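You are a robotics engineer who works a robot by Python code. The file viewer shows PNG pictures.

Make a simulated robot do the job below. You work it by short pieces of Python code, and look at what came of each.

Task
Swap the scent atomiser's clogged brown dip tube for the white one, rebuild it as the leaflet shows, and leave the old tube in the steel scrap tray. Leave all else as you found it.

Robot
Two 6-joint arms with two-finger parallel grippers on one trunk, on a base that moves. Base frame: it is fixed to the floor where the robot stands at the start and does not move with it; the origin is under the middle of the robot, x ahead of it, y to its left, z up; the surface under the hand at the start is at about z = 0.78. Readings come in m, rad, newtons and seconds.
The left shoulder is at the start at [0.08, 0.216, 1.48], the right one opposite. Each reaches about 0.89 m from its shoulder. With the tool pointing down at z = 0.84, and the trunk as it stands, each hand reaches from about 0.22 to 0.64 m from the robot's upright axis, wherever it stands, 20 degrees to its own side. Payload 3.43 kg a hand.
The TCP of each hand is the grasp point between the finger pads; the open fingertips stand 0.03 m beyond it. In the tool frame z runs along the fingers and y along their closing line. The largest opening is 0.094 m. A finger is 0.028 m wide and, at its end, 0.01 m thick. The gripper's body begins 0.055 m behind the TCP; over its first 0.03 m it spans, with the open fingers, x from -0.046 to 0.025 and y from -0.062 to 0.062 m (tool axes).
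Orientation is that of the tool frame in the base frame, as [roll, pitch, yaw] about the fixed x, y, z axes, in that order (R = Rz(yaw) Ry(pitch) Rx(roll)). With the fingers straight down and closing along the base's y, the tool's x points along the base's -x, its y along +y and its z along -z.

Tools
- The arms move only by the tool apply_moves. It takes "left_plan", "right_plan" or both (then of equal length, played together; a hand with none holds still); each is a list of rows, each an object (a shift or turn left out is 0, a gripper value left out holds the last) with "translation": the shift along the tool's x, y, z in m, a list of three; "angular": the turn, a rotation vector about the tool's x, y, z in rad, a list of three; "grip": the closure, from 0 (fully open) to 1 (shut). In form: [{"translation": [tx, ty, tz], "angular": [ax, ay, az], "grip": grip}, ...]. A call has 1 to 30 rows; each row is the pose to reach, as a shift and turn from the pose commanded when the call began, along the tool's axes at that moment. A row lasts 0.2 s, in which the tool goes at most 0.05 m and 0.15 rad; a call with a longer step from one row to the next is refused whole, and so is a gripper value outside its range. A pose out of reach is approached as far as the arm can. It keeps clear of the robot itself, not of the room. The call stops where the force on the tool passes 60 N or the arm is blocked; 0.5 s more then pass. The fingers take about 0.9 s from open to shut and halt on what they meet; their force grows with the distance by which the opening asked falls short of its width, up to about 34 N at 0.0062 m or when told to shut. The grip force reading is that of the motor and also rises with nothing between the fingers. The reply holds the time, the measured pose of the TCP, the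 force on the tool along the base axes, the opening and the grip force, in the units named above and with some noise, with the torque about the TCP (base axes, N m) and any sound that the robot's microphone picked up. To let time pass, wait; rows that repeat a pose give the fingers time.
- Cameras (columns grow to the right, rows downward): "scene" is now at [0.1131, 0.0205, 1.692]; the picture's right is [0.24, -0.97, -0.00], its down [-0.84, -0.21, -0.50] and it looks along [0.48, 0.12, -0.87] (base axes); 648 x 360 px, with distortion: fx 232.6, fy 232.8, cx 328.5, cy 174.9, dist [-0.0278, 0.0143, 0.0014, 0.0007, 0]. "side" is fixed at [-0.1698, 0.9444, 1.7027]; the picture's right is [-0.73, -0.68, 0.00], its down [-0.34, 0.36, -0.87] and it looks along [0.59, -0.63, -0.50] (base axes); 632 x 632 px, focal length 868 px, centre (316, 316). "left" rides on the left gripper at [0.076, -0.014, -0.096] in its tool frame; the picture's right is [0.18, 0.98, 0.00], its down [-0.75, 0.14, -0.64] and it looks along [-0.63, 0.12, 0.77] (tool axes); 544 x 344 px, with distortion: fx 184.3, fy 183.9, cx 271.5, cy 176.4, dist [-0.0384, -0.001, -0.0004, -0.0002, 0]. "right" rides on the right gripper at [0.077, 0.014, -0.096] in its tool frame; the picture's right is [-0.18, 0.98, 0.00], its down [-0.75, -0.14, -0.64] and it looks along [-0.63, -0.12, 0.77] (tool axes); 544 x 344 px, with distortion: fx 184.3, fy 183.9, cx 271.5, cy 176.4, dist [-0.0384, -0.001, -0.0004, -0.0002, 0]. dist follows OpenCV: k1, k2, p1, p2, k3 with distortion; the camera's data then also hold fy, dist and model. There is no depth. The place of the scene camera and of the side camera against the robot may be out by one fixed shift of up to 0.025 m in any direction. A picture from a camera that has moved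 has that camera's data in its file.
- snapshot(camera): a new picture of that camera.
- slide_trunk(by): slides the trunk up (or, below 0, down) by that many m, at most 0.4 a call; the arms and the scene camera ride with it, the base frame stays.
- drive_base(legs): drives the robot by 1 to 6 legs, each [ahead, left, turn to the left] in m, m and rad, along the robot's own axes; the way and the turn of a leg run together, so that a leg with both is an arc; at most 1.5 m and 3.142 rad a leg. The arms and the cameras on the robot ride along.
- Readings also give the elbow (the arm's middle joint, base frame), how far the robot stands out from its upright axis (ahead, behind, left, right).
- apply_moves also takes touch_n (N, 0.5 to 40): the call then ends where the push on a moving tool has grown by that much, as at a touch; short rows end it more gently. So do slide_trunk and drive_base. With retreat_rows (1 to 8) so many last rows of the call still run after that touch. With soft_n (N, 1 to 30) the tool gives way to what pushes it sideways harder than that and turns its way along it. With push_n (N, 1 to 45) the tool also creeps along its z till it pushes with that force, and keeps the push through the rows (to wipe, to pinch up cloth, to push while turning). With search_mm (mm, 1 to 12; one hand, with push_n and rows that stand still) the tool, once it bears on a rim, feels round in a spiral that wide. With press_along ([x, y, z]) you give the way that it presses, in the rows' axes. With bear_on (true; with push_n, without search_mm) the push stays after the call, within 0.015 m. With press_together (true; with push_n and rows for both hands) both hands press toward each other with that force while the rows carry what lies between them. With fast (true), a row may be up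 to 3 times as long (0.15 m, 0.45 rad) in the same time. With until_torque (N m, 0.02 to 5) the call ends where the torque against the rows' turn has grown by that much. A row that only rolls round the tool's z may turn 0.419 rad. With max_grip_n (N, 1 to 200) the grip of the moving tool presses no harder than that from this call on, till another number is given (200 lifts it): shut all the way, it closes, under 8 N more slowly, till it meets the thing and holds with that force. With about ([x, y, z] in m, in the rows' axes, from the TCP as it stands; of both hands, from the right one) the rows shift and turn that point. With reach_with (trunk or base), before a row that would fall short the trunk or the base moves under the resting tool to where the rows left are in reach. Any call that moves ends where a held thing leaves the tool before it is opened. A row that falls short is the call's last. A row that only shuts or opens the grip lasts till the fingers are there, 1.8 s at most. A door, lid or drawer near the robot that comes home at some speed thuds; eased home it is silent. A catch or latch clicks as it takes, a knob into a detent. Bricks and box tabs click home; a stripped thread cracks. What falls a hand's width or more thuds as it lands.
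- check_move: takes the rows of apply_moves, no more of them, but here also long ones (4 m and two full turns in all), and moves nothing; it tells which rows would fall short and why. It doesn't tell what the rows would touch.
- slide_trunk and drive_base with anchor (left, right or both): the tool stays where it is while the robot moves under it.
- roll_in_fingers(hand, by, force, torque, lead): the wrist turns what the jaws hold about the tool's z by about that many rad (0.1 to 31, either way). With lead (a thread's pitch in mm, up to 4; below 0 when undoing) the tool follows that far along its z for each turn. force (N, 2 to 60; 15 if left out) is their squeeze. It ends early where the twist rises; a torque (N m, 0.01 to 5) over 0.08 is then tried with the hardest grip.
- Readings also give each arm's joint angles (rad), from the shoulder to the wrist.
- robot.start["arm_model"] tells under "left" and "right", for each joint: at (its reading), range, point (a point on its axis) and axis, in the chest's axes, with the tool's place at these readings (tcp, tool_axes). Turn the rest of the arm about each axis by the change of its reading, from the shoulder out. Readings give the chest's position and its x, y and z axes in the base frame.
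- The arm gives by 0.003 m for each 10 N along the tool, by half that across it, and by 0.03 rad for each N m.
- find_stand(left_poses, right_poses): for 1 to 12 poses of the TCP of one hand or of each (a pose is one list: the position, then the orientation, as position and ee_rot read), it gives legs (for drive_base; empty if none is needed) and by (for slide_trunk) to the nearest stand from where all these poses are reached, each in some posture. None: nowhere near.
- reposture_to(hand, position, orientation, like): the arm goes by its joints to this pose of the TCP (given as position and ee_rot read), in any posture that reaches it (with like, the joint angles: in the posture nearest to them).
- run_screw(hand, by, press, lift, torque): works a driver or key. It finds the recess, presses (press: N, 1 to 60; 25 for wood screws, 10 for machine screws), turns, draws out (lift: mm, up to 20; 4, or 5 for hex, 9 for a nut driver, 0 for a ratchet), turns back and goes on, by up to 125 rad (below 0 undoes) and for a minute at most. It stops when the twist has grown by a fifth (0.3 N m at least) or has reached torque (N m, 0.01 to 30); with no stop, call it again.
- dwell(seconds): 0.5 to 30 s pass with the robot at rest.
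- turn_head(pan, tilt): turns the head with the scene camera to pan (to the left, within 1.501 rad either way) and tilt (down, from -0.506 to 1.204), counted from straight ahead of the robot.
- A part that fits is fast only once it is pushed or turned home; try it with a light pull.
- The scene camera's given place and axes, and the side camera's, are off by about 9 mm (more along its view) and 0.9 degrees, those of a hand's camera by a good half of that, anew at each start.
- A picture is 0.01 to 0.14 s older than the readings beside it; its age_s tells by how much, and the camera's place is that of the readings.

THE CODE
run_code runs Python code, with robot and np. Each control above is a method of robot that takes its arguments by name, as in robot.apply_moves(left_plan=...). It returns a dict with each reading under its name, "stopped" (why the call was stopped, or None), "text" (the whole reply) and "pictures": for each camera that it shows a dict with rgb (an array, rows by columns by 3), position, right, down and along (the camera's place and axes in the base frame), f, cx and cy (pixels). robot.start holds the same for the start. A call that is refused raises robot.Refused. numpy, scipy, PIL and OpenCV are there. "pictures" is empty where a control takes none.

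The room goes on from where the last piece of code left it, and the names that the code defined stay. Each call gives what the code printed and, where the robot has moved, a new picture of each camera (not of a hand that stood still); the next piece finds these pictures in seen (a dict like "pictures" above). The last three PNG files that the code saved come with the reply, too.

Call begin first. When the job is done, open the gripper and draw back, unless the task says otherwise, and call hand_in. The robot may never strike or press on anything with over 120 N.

Request:
begin()

```text
The code runs in /workdir/runs/start0.
t: 0.0
left_position: [0.5816, 0.2447, 0.9827]
left_ee_rot: [-3.14, -0.001, 3.141]
left_wrist_force: [0.3, 0.2, 0.1]
left_moment: [-0.03, 0.01, -0.02]
left_opening: 0.0939
left_grasp_force: 0.1
left_joint angles: [0.058, 0.424, 0.0, 1.335, 0.0, -1.759, -0.058]
left_elbow: [0.2629, 0.2253, 1.164]
right_position: [0.6021, -0.2309, 1.0849]
right_ee_rot: [-3.142, 0.002, -3.141]
right_wrist_force: [0.8, -0.4, -0.5]
right_moment: [0.03, 0.01, 0.01]
right_opening: 0.0941
right_grasp_force: 0.1
right_joint angles: [0.03, 0.541, 0.0, 1.47, 0.0, -2.011, -0.03]
right_elbow: [0.297, -0.2226, 1.1851]
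trunk travel left (down, up): [-0.811, 0.029]
robot x, y, heading: [-0.003, -0.0025, -0.004]
stands out: [0.648, 0.332, 0.307, 0.304]
chest position: [0.0012, -0.0005, 1.4799]
chest axes: [[1.0, 0.0, -0.0003], [0.0, 1.0, 0.0], [0.0003, 0.0, 1.0]]
head pan, tilt: [0.243, 1.051]
at 0 s; pictures: scene, right, left, side
```

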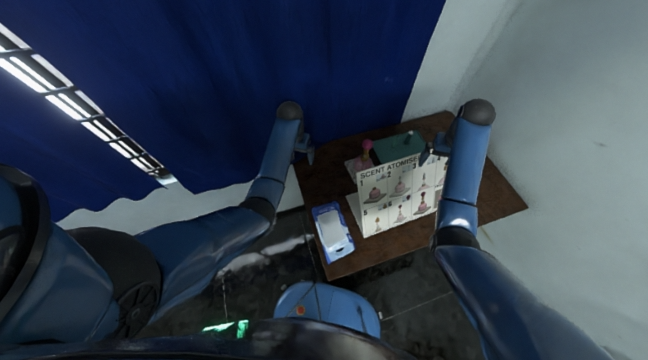

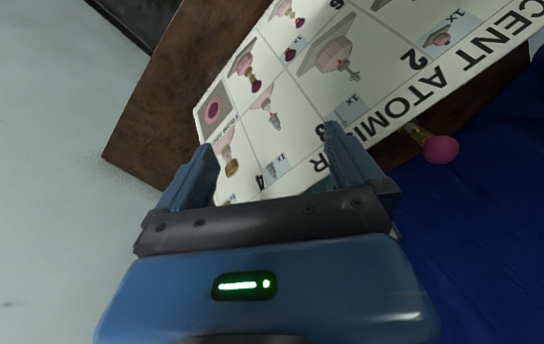

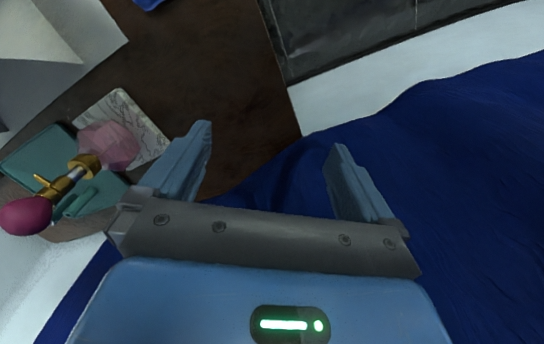

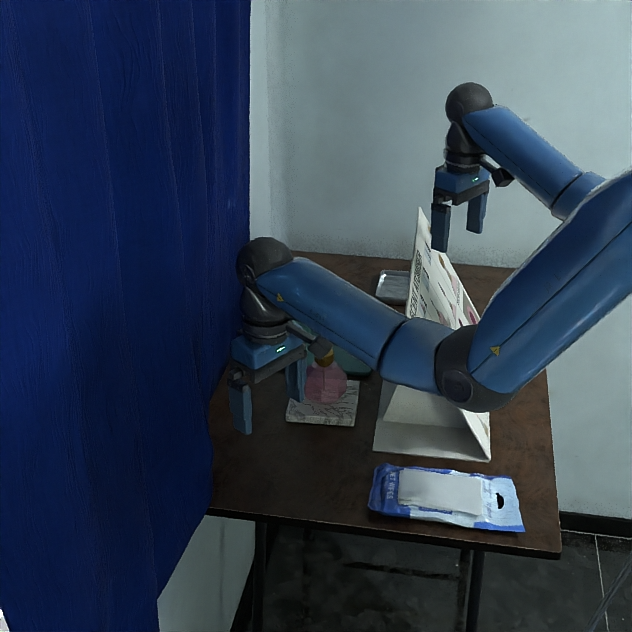

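```python
import cv2, json
from PIL import Image
print(robot.start.keys())
for k,p in robot.start['pictures'].items():
    print(k, {kk:(v if kk!='rgb' else v.shape) for kk,v in p.items()})
print(robot.start['arm_model'])
def crop(p, box, s=4, name='c.png'):
    im=Image.fromarray(p['rgb']).crop(box)
    im=im.resize((int(im.width*s),int(im.height*s)),Image.LANCZOS); im.save(name)
P=robot.start['pictures']
crop(P['scene'],(290,100,540,290),5,'a.png')
crop(P['right'],(150,0,544,220),3,'b.png')
crop(P['side'],(200,190,580,560),3,'c.png')
```

```text
dict_keys(['stopped', 'text', 't', 'left_position', 'left_ee_rot', 'left_wrist_force', 'left_moment', 'left_opening', 'left_grasp_force', 'left_joint angles', 'left_elbow', 'right_position', 'right_ee_rot', 'right_wrist_force', 'right_moment', 'right_opening', 'right_grasp_force', 'right_joint angles', 'right_elbow', 'trunk travel left (down, up)', 'robot x, y, heading', 'stands out', 'chest position', 'chest axes', 'head pan, tilt', 'pictures', 'arm_model'])
scene {'position': array([0.1131, 0.0205, 1.692 ]), 'right': array([ 2.406e-01, -9.706e-01, -1.000e-04]), 'down': array([-0.8426, -0.2088, -0.4963]), 'along': array([ 0.4817,  0.1195, -0.8681]), 'f': 232.6, 'cx': 328.5, 'cy': 174.9, 'fy': 232.8, 'dist': array([-0.0278,  0.0143,  0.0014,  0.0007,  0.    ]), 'model': 'radial', 'age_s': 0.046, 'rgb': (360, 648, 3)}
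right {'position': array([ 0.5263, -0.2171,  1.1809]), 'right': array([1.834e-01, 9.830e-01, 3.000e-04]), 'down': array([ 0.7532, -0.1408,  0.6426]), 'along': array([ 0.6317, -0.1177, -0.7662]), 'f': 184.3, 'cx': 271.5, 'cy': 176.4, 'fy': 183.9, 'dist': array([-0.0384, -0.001 , -0.0004, -0.0002,  0.    ]), 'model': 'radial', 'age_s': 0.045, 'rgb': (344, 544, 3)}
left {'position': array([0.5059, 0.232 , 1.0781]), 'right': array([-1.845e-01,  9.829e-01, -2.000e-04]), 'down': array([0.7531, 0.1414, 0.6425]), 'along': array([ 0.6314,  0.1184, -0.7663]), 'f': 184.3, 'cx': 271.5, 'cy': 176.4, 'fy': 183.9, 'dist': array([-0.0384, -0.001 , -0.0004, -0.0002,  0.    ]), 'model': 'radial', 'age_s': 0.027, 'rgb': (344, 544, 3)}
side {'position': array([-0.1698,  0.9444,  1.7027]), 'right': array([-0.7289, -0.6846,  0.    ]), 'down': array([-0.3425,  0.3646, -0.8659]), 'along': array([ 0.5928, -0.6311, -0.5002]), 'f': 868.2, 'cx': 316.0, 'cy': 316.0, 'age_s': 0.052, 'rgb': (632, 632, 3)}
{'left': {'at': [0.05829, 0.42429, 0.0, 1.33535, 0.00017, -1.75982, -0.05794], 'range': [[-1.8675, 1.8675], [-1.15192, 2.16421], [0.0, 0.0], [0.03491, 2.56563], [-2.86234, 2.86234], [-2.00713, 2.00713], [-3.00197, 3.00197]], 'point': [[0.0795, 0.2156, 0.1021], [0.0796, 0.2156, 0.0002], [0.1243, 0.2182, -0.0988], [0.2623, 0.2263, -0.3148], [0.3689, 0.2325, -0.332], [0.5806, 0.2448, -0.2914], [0.5806, 0.2448, -0.3614]], 'axis': [[-0.0003, 0.0, 1.0], [0.0582, -0.9983, 0.0], [0.0, 0.0, 0.0], [0.0582, -0.9983, 0.0], [-0.9805, -0.0572, -0.188], [0.0581, -0.9983, 0.0002], [-0.0002, 0.0002, 1.0]], 'slides': [False, False, False, False, False, False, False], 'tcp': [0.5806, 0.2448, -0.4964], 'tool_axes': [[-1.0, -0.0002, -0.0002], [-0.0002, 1.0, -0.0002], [0.0002, -0.0002, -1.0]]}, 'right': {'at': [0.02932, 0.54175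, 0.0, 1.46992, -0.00017, -2.00992, -0.02915], 'range': [[-1.8675, 1.8675], [-1.15192, 2.16421], [0.0, 0.0], [0.03491, 2.56563], [-2.86234, 2.86234], [-2.00713, 2.00713], [-3.00197, 3.00197]], 'point': [[0.0795, -0.2156, 0.1021], [0.0796, -0.2156, 0.0002], [0.1356, -0.2173, -0.0929], [0.2982, -0.222, -0.2912], [0.4058, -0.2252, -0.2812], [0.601, -0.2309, -0.189], [0.6011, -0.2309, -0.259]], 'axis': [[0.0003, 0.0, -1.0], [-0.0293, -0.9996, 0.0], [0.0, 0.0, 0.0], [-0.0293, -0.9996, 0.0], [0.9039, -0.0265, 0.427], [-0.0293, -0.9996, 0.0001], [0.0019, -0.0001, -1.0]], 'slides': [False, False, False, False, False, False, False], 'tcp': [0.6014, -0.2309, -0.394], 'tool_axes': [[-1.0, 0.0001, -0.0019], [0.0001, 1.0, -0.0001], [0.0019, -0.0001, -1.0]]}}
at 0 s; pictures: a.png, b.png, c.png
```

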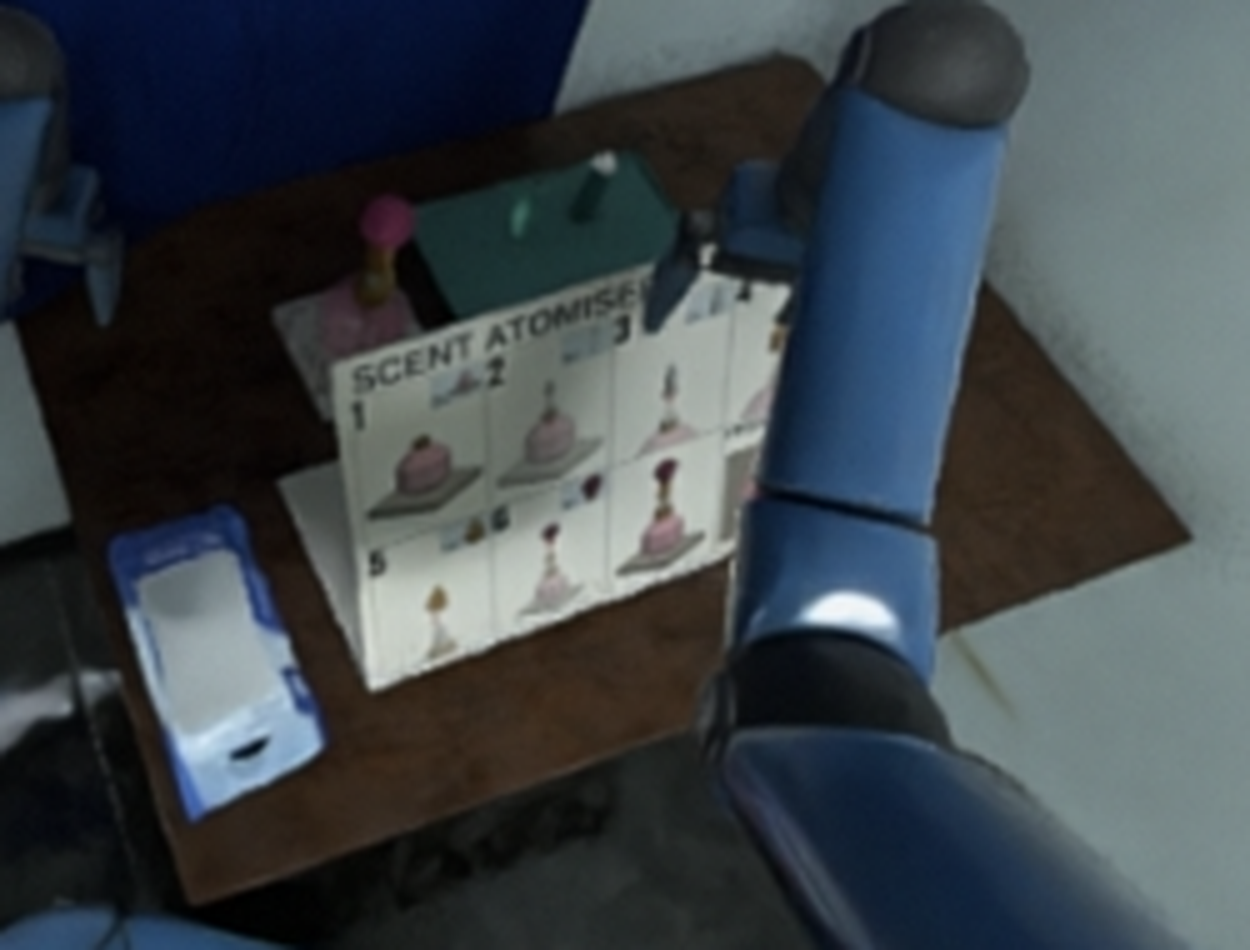

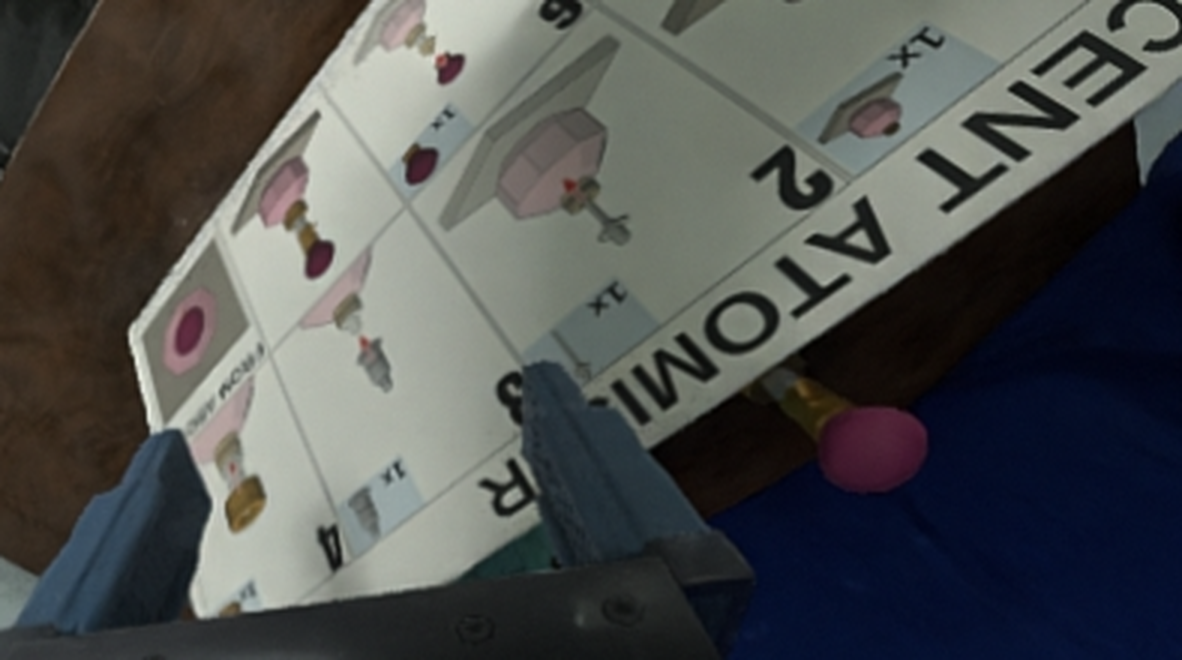

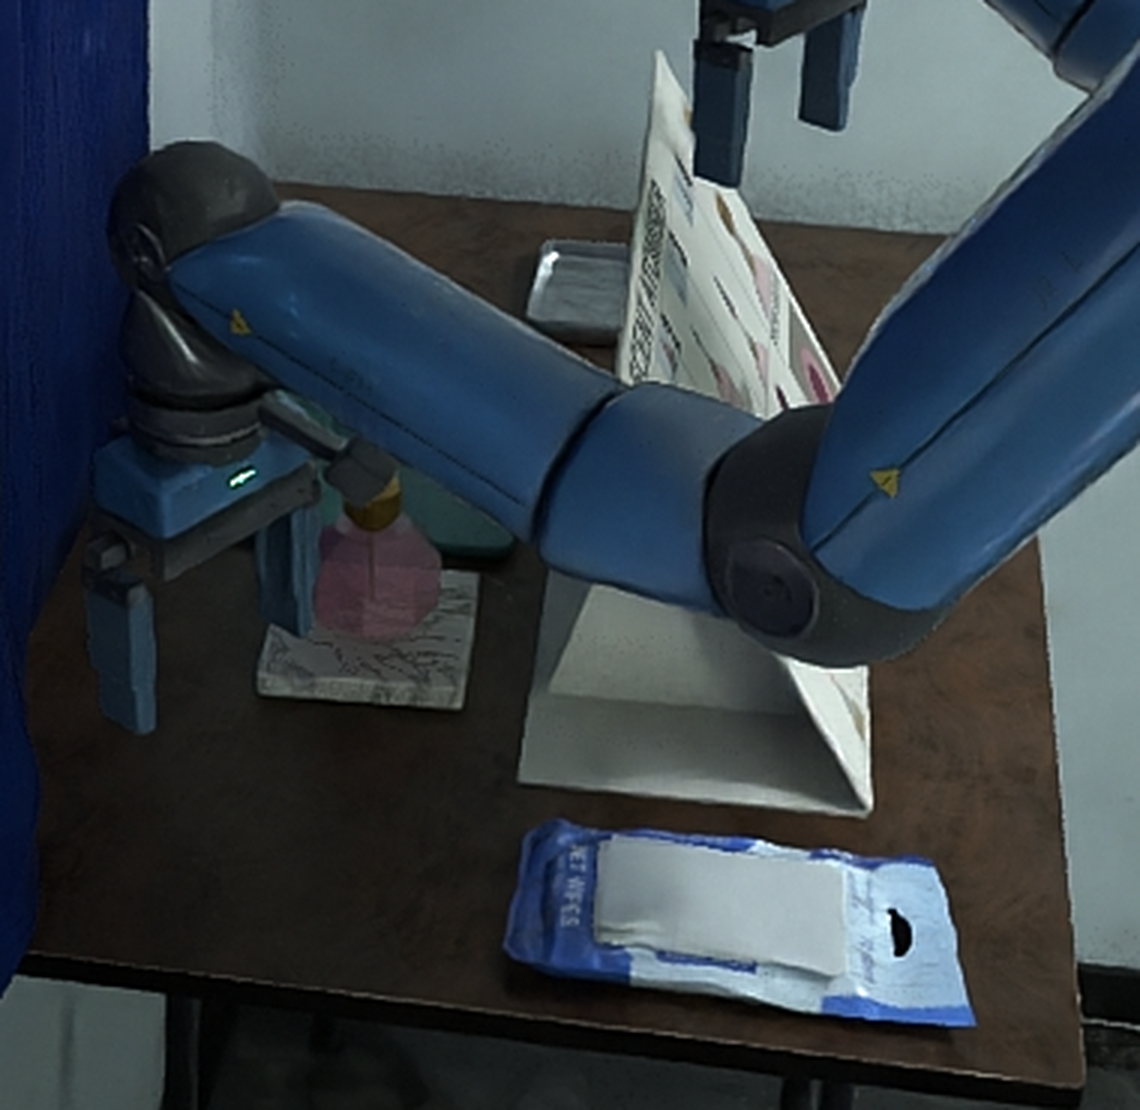

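```python
from scipy.spatial.transform import Rotation as Rot
np.set_printoptions(precision=4,suppress=True)
def Kd(p):
    K=np.array([[p['f'],0,p['cx']],[0,p.get('fy',p['f']),p['cy']],[0,0,1.]]); d=np.array(p.get('dist',np.zeros(5)),float)
    return K,d
def Rc(p): return np.array([p['right'],p['down'],p['along']])
def ray(p,u,v):
    K,d=Kd(p)
    x=cv2.undistortPointsIter(np.array([[[u,v]]],float),K,d,None,None,(3,100,1e-9))[0,0]
    r=Rc(p).T@np.array([x[0],x[1],1]); return r/np.linalg.norm(r)
def onz(p,u,v,z):
    r=ray(p,u,v); o=np.array(p['position']); return o+r*(z-o[2])/r[2]
def proj(p,X):
    K,d=Kd(p); X=np.atleast_2d(X)
    c=(Rc(p)@(X-p['position']).T).T
    uv,_=cv2.projectPoints(c,np.zeros(3),np.zeros(3),K,d); return uv[:,0].squeeze()
def tri(obs):
    A=np.zeros((3,3));b=np.zeros(3)
    for p,u,v in obs:
        r=ray(p,u,v);M=np.eye(3)-np.outer(r,r);A+=M;b+=M@p['position']
    X=np.linalg.solve(A,b)
    return X,[float(np.linalg.norm(np.cross(X-p['position'],ray(p,u,v)))) for p,u,v in obs]
S=P['scene'];D=P['side']
def sc(x,y): return (290+x/5,100+y/5)
def sd(x,y): return (200+x/3,190+y/3)
print('table near-left corner',tri([(S,*sc(195,903)),(D,*sd(1085,1080))]))
print('leaflet near-left base',tri([(S,*sc(372,690)),(D,*sd(870,812))]))
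print('leaflet far-left base',tri([(S,*sc(277,482)),(D,*sd(520,780))]))
for n,q in dict(tNL=(195,903),tNR=(1190,540),tFR=(790,55),leafTL=(335,360),marbleFL=(273,305)).items(): print(n,onz(S,*sc(*q),0.78))
for n,q in dict(tNL=(1085,1080),left=(20,955),tray=(528,325),tray2=(545,240),marble=(258,695),marble2=(465,708),matcorner=(512,555)).items(): print(n,onz(D,*sd(*q),0.78))
print('bulb',tri([(S,*sc(387,220)),(P['right'],150+873/3,448/3),(P['left'],25,215)]))
print('leaf top right',tri([(S,*sc(790,285)),(D,*sd(660,50))]))
```

```text
table near-left corner (array([0.1954, 0.0394, 0.7892]), [0.0012077340303919672, 0.0012077340303918726])
leaflet near-left base (array([ 0.3776, -0.0568,  0.7908]), [0.00366668558381143, 0.0036666855838113715])
leaflet far-left base (array([0.5341, 0.0511, 0.7889]), [0.00432907417586402, 0.004329074175863841])
tNL [0.1951 0.0392 0.78  ]
tNR [ 0.6667 -0.7097  0.78  ]
tFR [ 1.1614 -0.3852  0.78  ]
leafTL [0.6651 0.0238 0.78  ]
marbleFL [0.7099 0.091  0.78  ]
tNL [0.2003 0.0305 0.78  ]
left [0.6418 0.3256 0.78  ]
tray [ 0.8807 -0.3669  0.78  ]
tray2 [ 0.959  -0.4817  0.78  ]
marble [0.7083 0.0865 0.78  ]
marble2 [0.6118 0.013  0.78  ]
matcorner [ 0.6944 -0.1275  0.78  ]
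bulb (array([0.6983, 0.0011, 0.9622]), [0.008477483844871044, 0.005672548595832898, 0.005250416596144525])
leaf top right (array([ 0.6551, -0.2478,  1.076 ]), [0.035751058786060476, 0.03575105878606044])
at 0 s; pictures: none, as the robot has not moved
```

```python
Rr=P['right']
def rr(x,y): return (150+x/3,y/3)
n=np.cross(ray(Rr,*rr(1182,85)),ray(Rr,*rr(460,578))); n/=np.linalg.norm(n)
def onplane(p,u,v,n,o):
    r=ray(p,u,v); return p['position']+r*(n@(o-p['position']))/(n@r)
for q in [(335,360),(650,266),(710,247)]: print(onplane(S,*sc(*q),n,Rr['position']))
for q in [(660,50),(618,370)]: print(onplane(D,*sd(*q),n,Rr['position']))
print('2',tri([(S,*sc(496,372)),(Rr,*rr(793,180))]))
print('6',tri([(S,*sc(500,520)),(Rr,*rr(562,10))]))
print(proj(D,[0.6021,-0.2309+0.052,1.0549]),proj(D,[0.6021,-0.2309-0.052,1.0549]), sd(720,182), sd(822,128))
print(proj(D,[0.5816,0.2447+0.052,0.9527]),sd(130,725))
```

```text
[0.5083 0.0229 1.0392]
[ 0.6128 -0.1655  1.0659]
[ 0.6356 -0.2026  1.0691]
[ 0.7526 -0.3317  1.045 ]
[0.5231 0.0043 1.0376]
2 (array([ 0.57  , -0.0881,  0.9762]), [0.005324713454206236, 0.0053247134542062325])
6 (array([ 0.515 , -0.1264,  0.8465]), [0.002617293171492613, 0.00261729317149261])
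[436.208  250.1794] [470.8604 231.8004] (440.0, 250.66666666666666) (474.0, 232.66666666666666)
[242.3542 426.1148] (243.33333333333334, 431.66666666666663)
at 0 s; pictures: none, as the robot has not moved
```

```python
last=robot.start
def upd(r):
    global last
    last=r; return r
def pose(h,r=None):
    r=r or last
    return np.array(r[h+'_position'],float), Rot.from_euler('xyz',r[h+'_ee_rot']).as_matrix()
def Rdown(yaw_deg=0,tilt_deg=0):
    # yaw about base z ; tilt: fingers swing forward (away from the camera side)
    R0=np.diag([-1.,1,-1])
    return Rot.from_euler('z',yaw_deg,degrees=True).as_matrix()@Rot.from_euler('y',-tilt_deg,degrees=True).as_matrix()@R0
def mkrows(h,wps,step=0.035,astep=0.12,grip=None,start=None,n=None):
    p0,R0=start or pose(h); rows=[]; pc,Rcur=p0,R0
    for (p,R) in wps:
        p=pc if p is None else np.array(p,float); R=Rcur if R is None else R
        rv=Rot.from_matrix(Rcur.T@R).as_rotvec()
        k=n or max(1,int(np.ceil(np.linalg.norm(p-pc)/step)),int(np.ceil(np.linalg.norm(rv)/astep)))
        for i in range(1,k+1):
            s=i/k; pi=pc+(p-pc)*s; Ri=Rcur@Rot.from_rotvec(rv*s).as_matrix()
            row={'translation':(R0.T@(pi-p0)).tolist(),'angular':Rot.from_matrix(R0.T@Ri).as_rotvec().tolist()}
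            if grip is not None: row['grip']=grip
            rows.append(row)
        pc,Rcur=p,R
    return rows
def st(h,r=None):
    r=r or last
    print(h,'t',r['t'],'p',np.array(r[h+'_position']),'rot',np.array(r[h+'_ee_rot']),'F',r[h+'_wrist_force'],'M',r[h+'_moment'],'open',r[h+'_opening'],'gf',r[h+'_grasp_force'],'stopped',r['stopped'])
def chk(h,wps,**kw):
    r=robot.check_move(**{h+'_plan':mkrows(h,wps,**kw)}); print(r['text']); return r
def mv(h,p=None,R=None,step=0.035,astep=0.12,grip=None,wps=None,hold=0,quiet=False,**kw):
    rows=mkrows(h,wps or [(p,R)],step,astep,grip); rows+= [rows[-1]]*hold
    r=upd(robot.apply_moves(**{h+'_plan':rows},**kw))
    if not quiet: st(h)
    return r
r=upd(robot.slide_trunk(by=0.028)); print(r['text'])
chk('right',[([0.40,-0.30,1.14],Rdown(0,30))])
chk('left',[([0.45,0.30,1.12],Rdown(0,20))])
```

```text
t: 1.0
left_position: [0.5818, 0.2444, 1.0095]
left_ee_rot: [-3.14, -0.003, 3.141]
left_wrist_force: [-0.4, 0.1, 0.0]
left_moment: [0.0, 0.0, 0.01]
left_opening: 0.0939
left_grasp_force: 0.1
left_joint angles: [0.058, 0.424, 0.0, 1.335, 0.0, -1.759, -0.058]
left_elbow: [0.2617, 0.2254, 1.1912]
right_position: [0.6023, -0.2302, 1.1127]
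right_ee_rot: [-3.142, 0.002, -3.141]
right_wrist_force: [-0.3, 0.8, 1.2]
right_moment: [0.02, 0.0, -0.02]
right_opening: 0.0941
right_grasp_force: 0.1
right_joint angles: [0.03, 0.543, 0.0, 1.47, 0.0, -2.009, -0.03]
right_elbow: [0.2971, -0.2207, 1.2177]
trunk travel left (down, up): [-0.839, 0.001]
robot x, y, heading: [-0.0031, -0.0025, -0.004]
stands out: [0.648, 0.332, 0.306, 0.304]
chest position: [0.0003, -0.0003, 1.5068]
chest axes: [[1.0, 0.0, -0.0005], [0.0, 1.0, 0.0], [0.0005, 0.0, 1.0]]
head pan, tilt: [0.243, 1.051]
right hand would fall short: row 1 (row 1: joint 5 at its end (1 is at the shoulder); short by 0.012 m and 0.017 rad; another posture of the arm reaches the last pose; with reach_with the robot looks for a place from which the rows are in reach)
every row is in reach
at 1 s; pictures: scene, right, left, side
```

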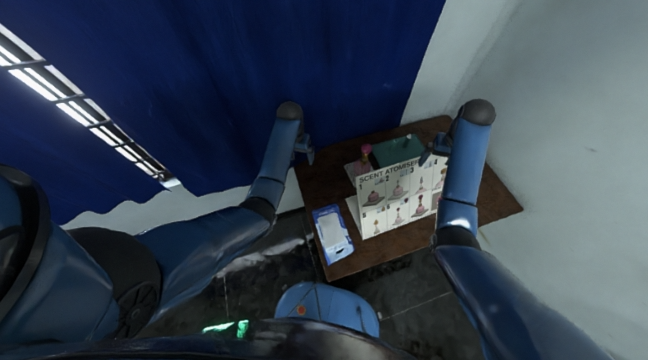

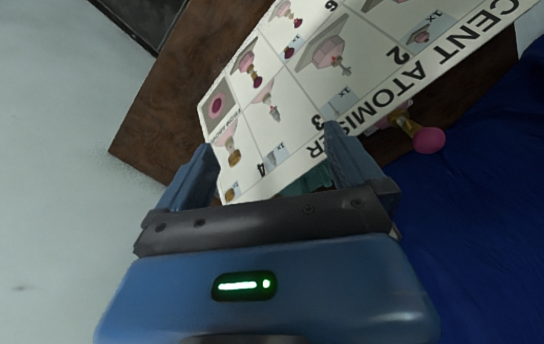

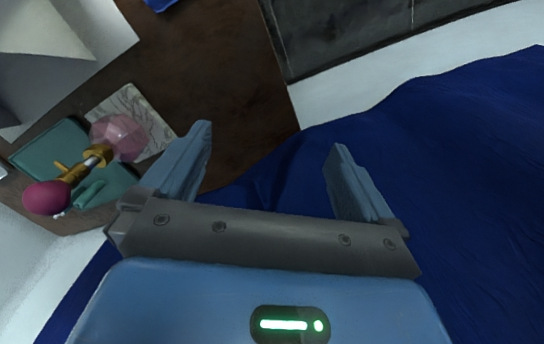

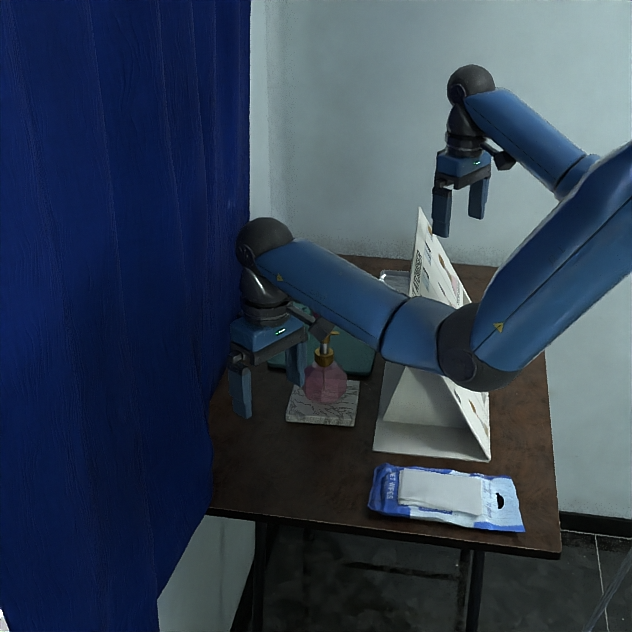

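```python
w=[([0.59,-0.235,1.113],Rdown(0,8)),([0.44,-0.28,1.12],Rdown(20,40)),([0.435,-0.25,1.02],Rdown(36,52))]
chk('right',w)
```

```text
every row is in reach
at 1 s; pictures: scene, side
```

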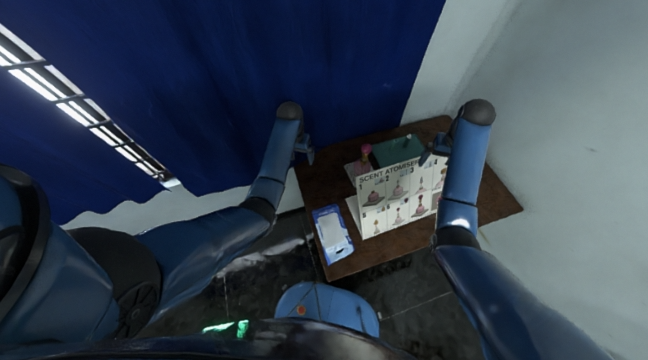

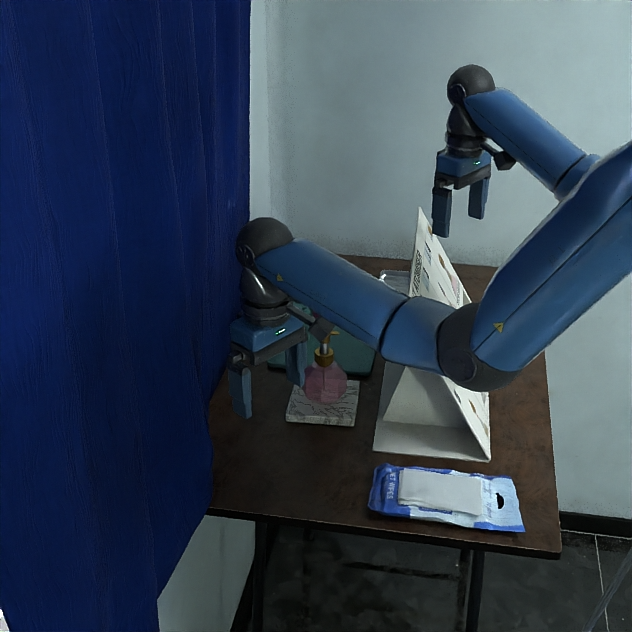

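```python
mv('right',wps=w)
def snap(c):
    r=robot.snapshot(camera=c); return r['pictures'][c]
def show(p,box=None,s=3,name='a.png',rot=False,gain=1.0):
    a=np.clip(p['rgb'].astype(float)*gain,0,255).astype(np.uint8)
    im=Image.fromarray(a)
    if box: im=im.crop(box)
    im=im.resize((int(im.width*s),int(im.height*s)),Image.BICUBIC)
    if rot: im=im.rotate(180)
    im.save(name)
p=snap('right'); L1=p
show(p,(60,0,480,220),3.5,'a.png',True)
```

```text
right t 3.7 p [ 0.4344 -0.2523  1.0207] rot [-3.136  0.909 -2.509] F [-0.7, 0.0, -0.1] M [0.0, 0.04, 0.0] open 0.0941 gf 0.1 stopped None
at 4 s; pictures: scene, right, side, a.png
```

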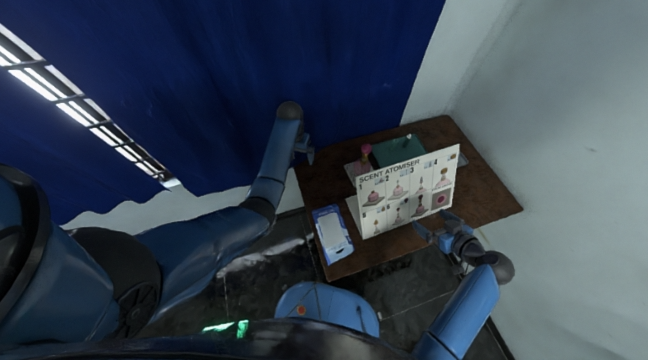

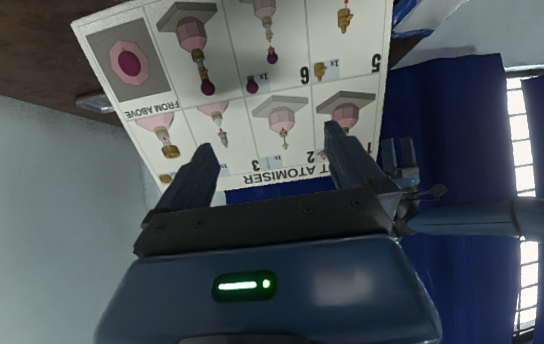

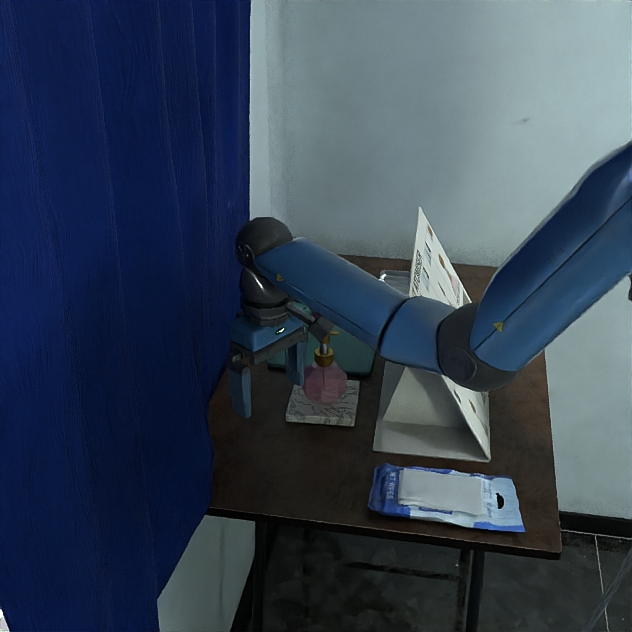

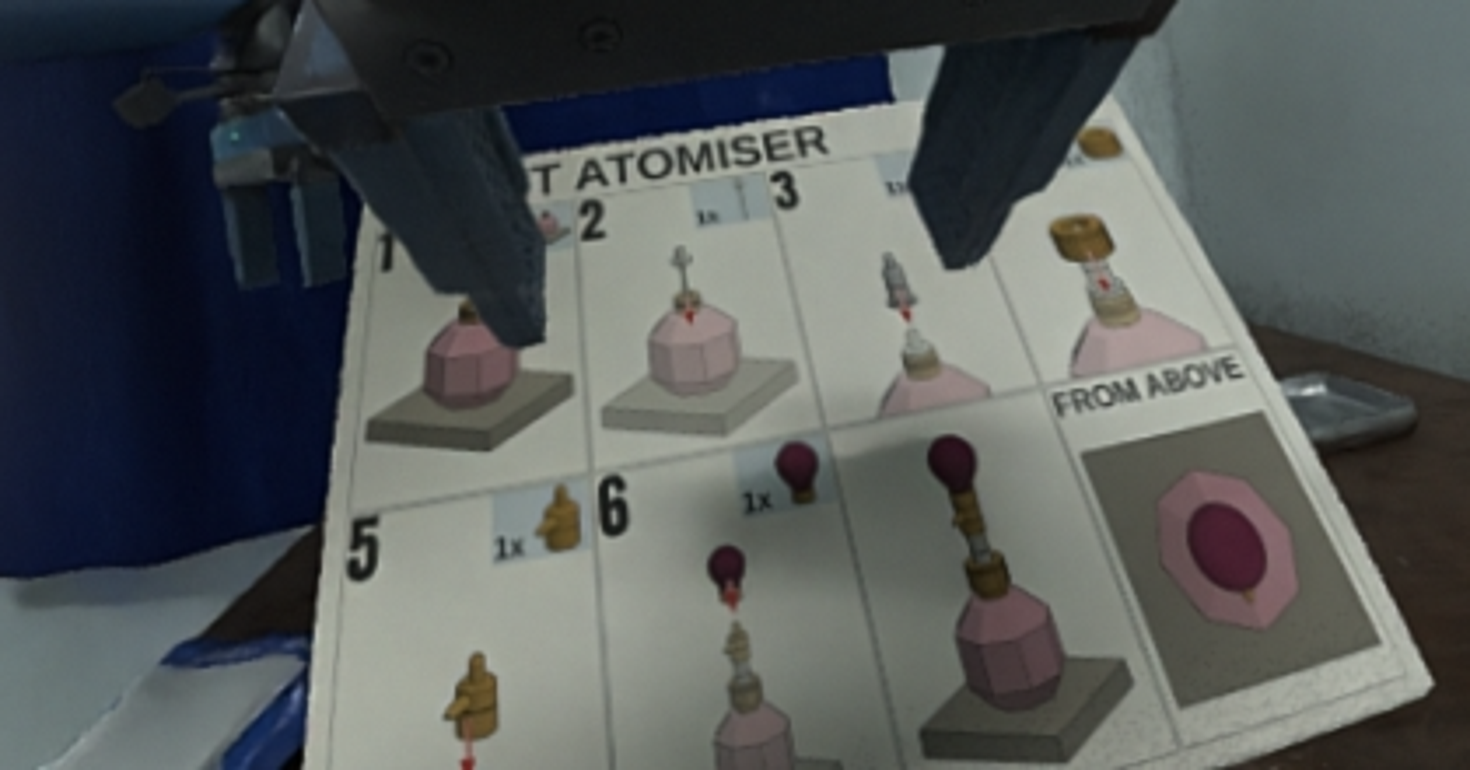

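```python
S2=seen['scene']
show(S2,(335,125,485,250),8,'a.png')
def l1(x,y): return (480-x/3.5,220-y/3.5)
pts={'2':[(S,*sc(496,372)),(Rr,*rr(793,180)),(L1,*l1(594,220))],
'6':[(S,*sc(500,520)),(Rr,*rr(562,10)),(L1,*l1(613,505))],
'above':[(Rr,*rr(188,330)),(L1,*l1(1227,547))],
'BR':[(Rr,*rr(130,330)),(L1,*l1(1434,690))],
'R':[(Rr,*rr(505,495)),(L1,*l1(812,142))],
'bulb6':[(Rr,*rr(450,70)),(L1,*l1(727,563))],
'bulb7':[(Rr,*rr(318,260)),(L1,*l1(951,458))],
'collar':[(Rr,*rr(245,503)),(L1,*l1(1082,238))]}
X=[]
for k,o in pts.items():
    x,e=tri(o); X.append(x); print(k,x,np.round(e,4))
X=np.array(X); c=X.mean(0); ln=np.linalg.svd(X-c)[2][2]; ln*=np.sign(ln[2]); lc=c; print(c,ln,(X-c)@ln)
```

```text
2 [ 0.5643 -0.0946  0.9981] [0.0137 0.0066 0.0095]
6 [ 0.5116 -0.1294  0.8861] [0.0171 0.0084 0.012 ]
above [ 0.6252 -0.3428  0.848 ] [0.0016 0.0016]
BR [ 0.6337 -0.4052  0.7933] [0.0008 0.0008]
R [ 0.644  -0.1885  1.0294] [0.0022 0.0022]
bulb6 [ 0.5285 -0.1777  0.8748] [0.0027 0.0027]
bulb7 [ 0.5907 -0.2499  0.8929] [0.0023 0.0023]
collar [ 0.6774 -0.3046  0.9641] [0.0006 0.0006]
[ 0.5969 -0.2366  0.9109] [-0.726  -0.4844  0.4881] [-0.0025 -0.002   0.0003 -0.0025  0.0004  0.0035  0.0022  0.0005]
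at 4 s; pictures: a.png
```

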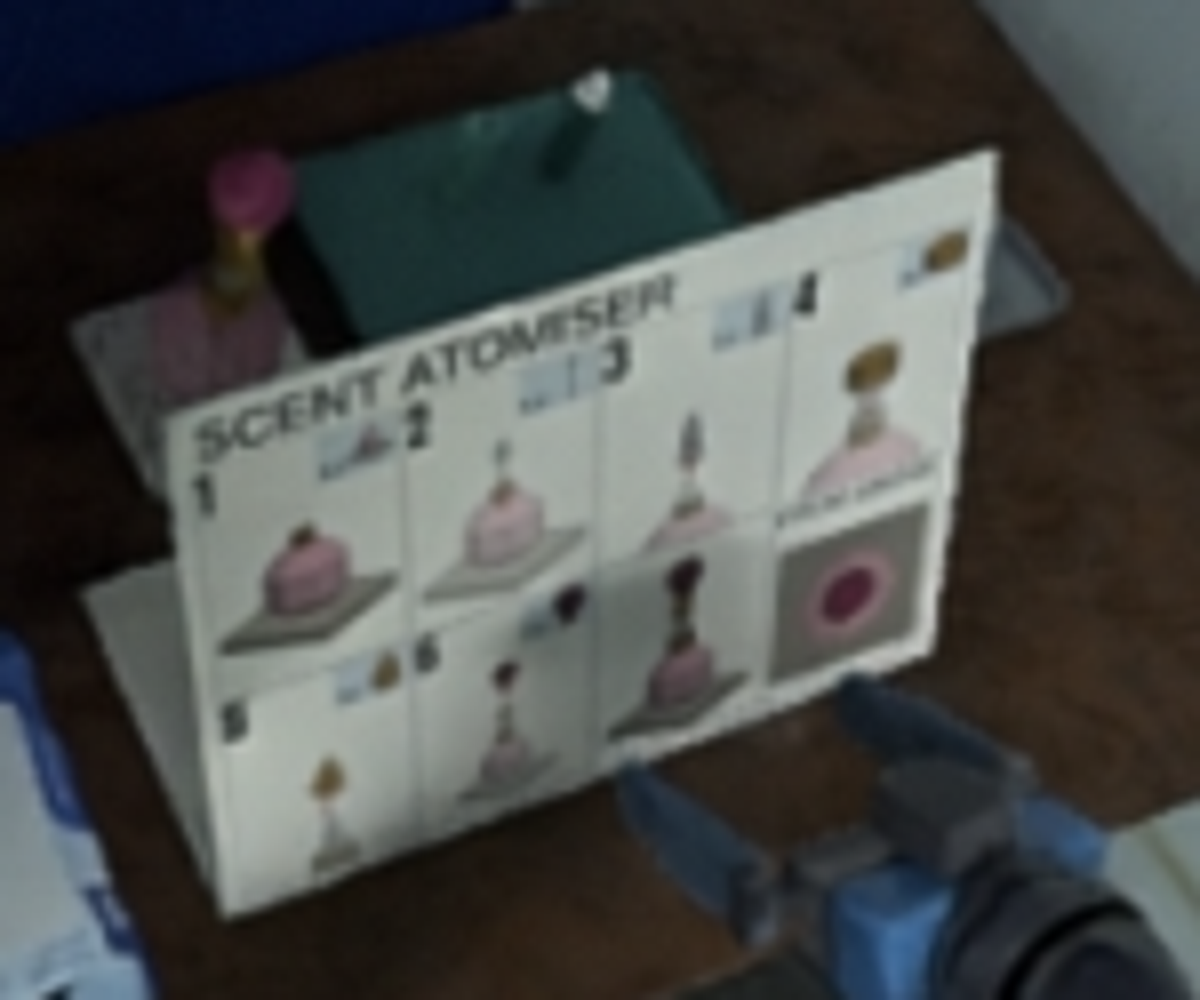

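```python
le_r=np.cross([0,0,1],ln); le_r/=np.linalg.norm(le_r); le_u=np.cross(ln,le_r)
print(le_r,le_u)
def rect(p,o,ex,ey,xr,yr,ppm=5000):
    xs=np.arange(xr[0],xr[1],1/ppm); ys=np.arange(yr[1],yr[0],-1/ppm)
    G=o+xs[None,:,None]*ex+ys[:,None,None]*ey
    c=(G-p['position'])@Rc(p).T
    x=c[...,0]/c[...,2];y=c[...,1]/c[...,2];K,d=Kd(p)
    r2=x*x+y*y;f=1+d[0]*r2+d[1]*r2*r2
    u=(x*f+2*d[2]*x*y+d[3]*(r2+2*x*x))*K[0,0]+K[0,2]; v=(y*f+d[2]*(r2+2*y*y)+2*d[3]*x*y)*K[1,1]+K[1,2]
    return cv2.remap(p['rgb'],u.astype(np.float32),v.astype(np.float32),cv2.INTER_CUBIC)
def avg(c,n=4):
    ps=[snap(c) for i in range(n)]
    p=dict(ps[-1]); p['rgb']=np.mean([q['rgb'] for q in ps],0).round().astype(np.uint8)
    for k in ['position','right','down','along']: p[k]=np.mean([q[k] for q in ps],0)
    return p
Ls=[]
for i,(a,b) in enumerate([(0.08,0.15),(-0.04,0.15)]):
    t=lc+le_r*a+le_u*b+ln*0.075
    mv('right',t,Rdown(36,50))
    q=avg('right',3);Ls.append(q)
    Image.fromarray(rect(q,lc,le_r,le_u,(a-0.13,a+0.13),(-0.04,0.14),5500)).save(f'{"ab"[i]}.png')
```

```text
[ 0.555  -0.8319  0.    ] [0.4061 0.2709 0.8728]
right t 5.7 p [ 0.6477 -0.2985  1.0789] rot [ 3.132  0.872 -2.517] F [-0.6, 0.2, -0.1] M [0.02, -0.03, -0.02] open 0.0941 gf 0.0 stopped None
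right t 7.4 p [ 0.5823 -0.1989  1.078 ] rot [-3.133  0.868 -2.509] F [-0.2, -0.5, 0.6] M [0.02, 0.02, 0.02] open 0.0941 gf 0.0 stopped None
at 7 s; pictures: scene, right, side, a.png, b.png
```

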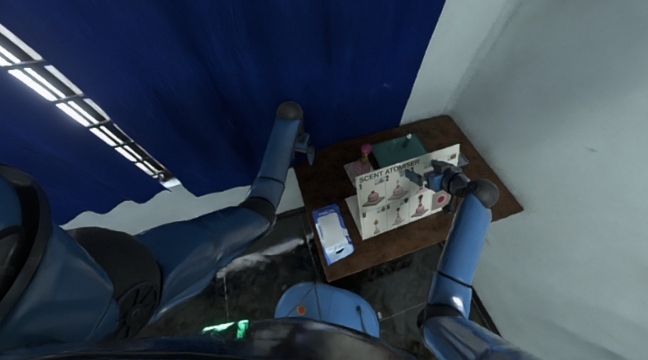

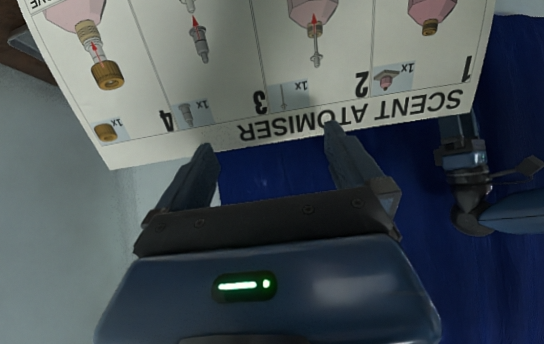

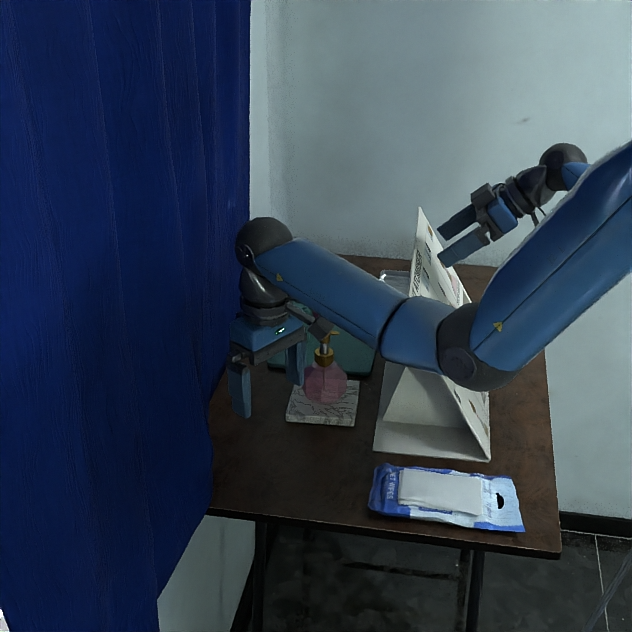

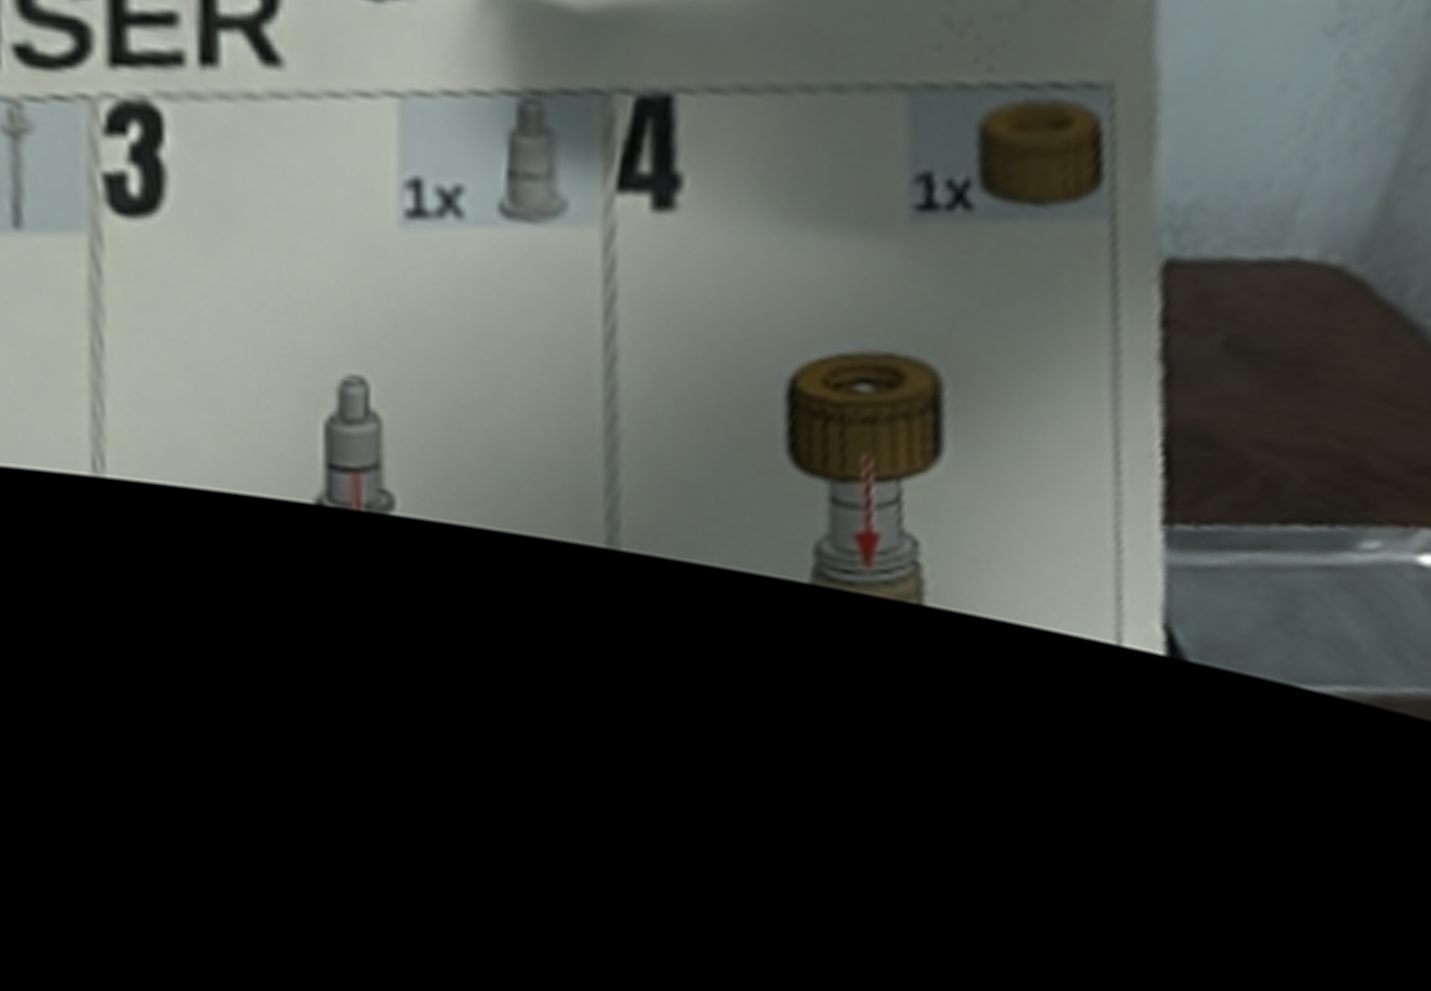

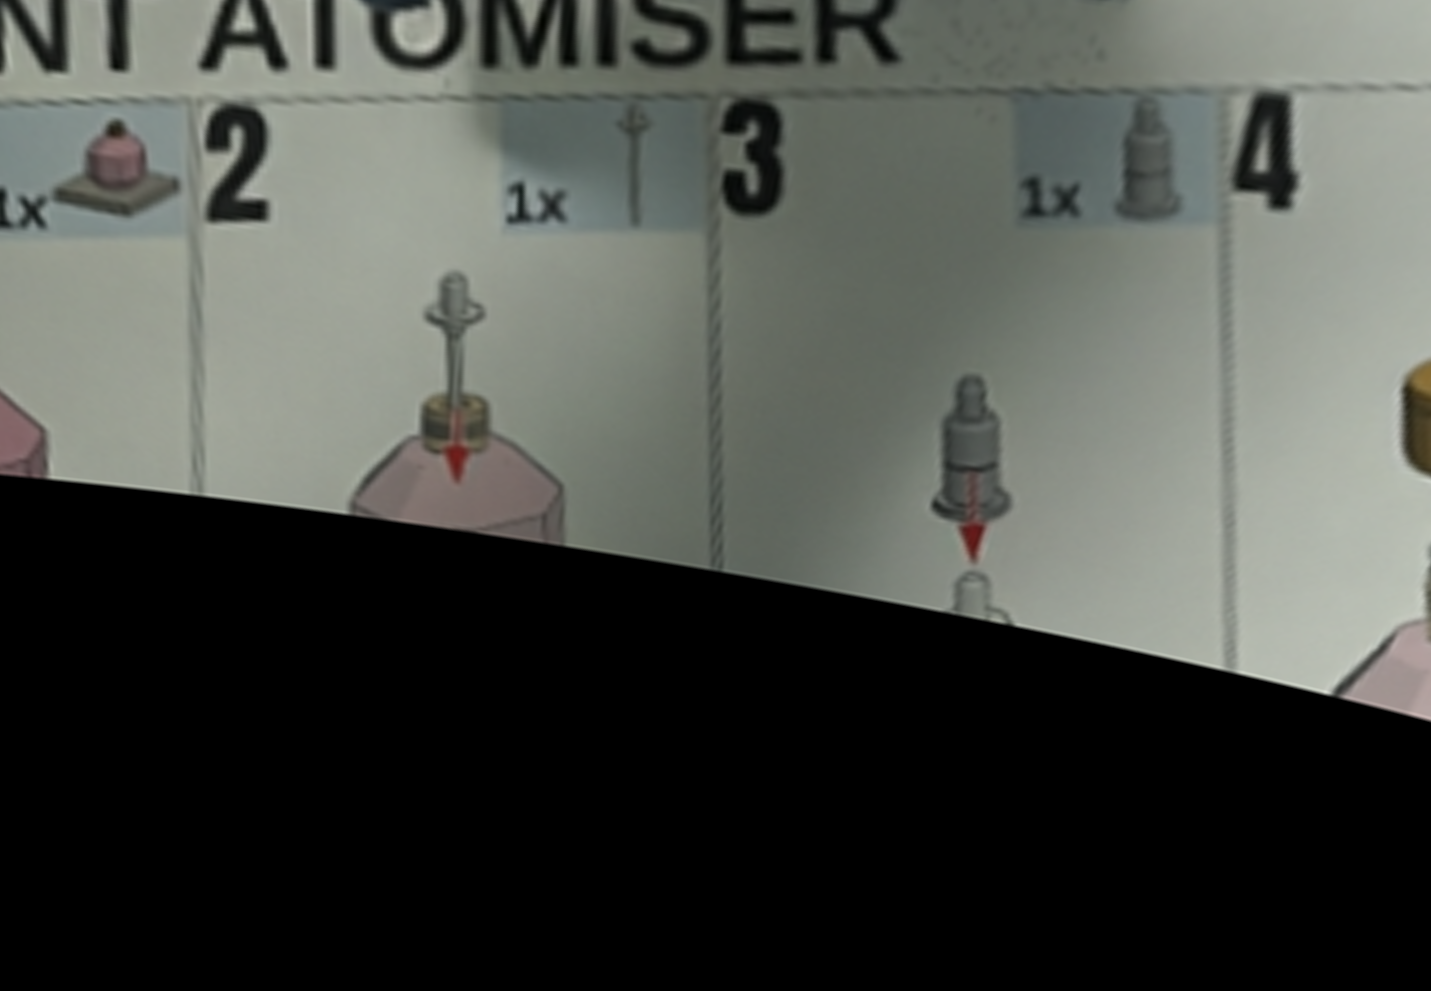

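```python
for i,(a,b) in enumerate([(0.0,0.095),(-0.09,0.0),(0.08,0.0)]):
    t=lc+le_r*a+le_u*b+ln*0.075
    mv('right',t,Rdown(36,48))
    q=avg('right',3);Ls.append(q)
    Image.fromarray(rect(q,lc,le_r,le_u,(a-0.15,a+0.17),(b-0.135,b+0.0),5000)).save(f'{"abc"[i]}.png')
```

```text
right t 8.4 p [ 0.5798 -0.248   1.0305] rot [ 3.135  0.847 -2.519] F [0.1, 0.0, -0.4] M [0.0, 0.03, 0.0] open 0.0941 gf 0.0 stopped None
right t 9.7 p [ 0.4919 -0.1968  0.947 ] rot [ 3.137  0.835 -2.514] F [-0.7, -0.1, 0.5] M [-0.01, -0.02, -0.01] open 0.0941 gf 0.0 stopped None
right t 11.9 p [ 0.5865 -0.3401  0.9447] rot [-3.141  0.834 -2.518] F [-0.2, 0.8, -0.4] M [0.0, 0.01, -0.02] open 0.0941 gf 0.0 stopped None
at 12 s; pictures: scene, right, side, a.png, b.png, c.png
```

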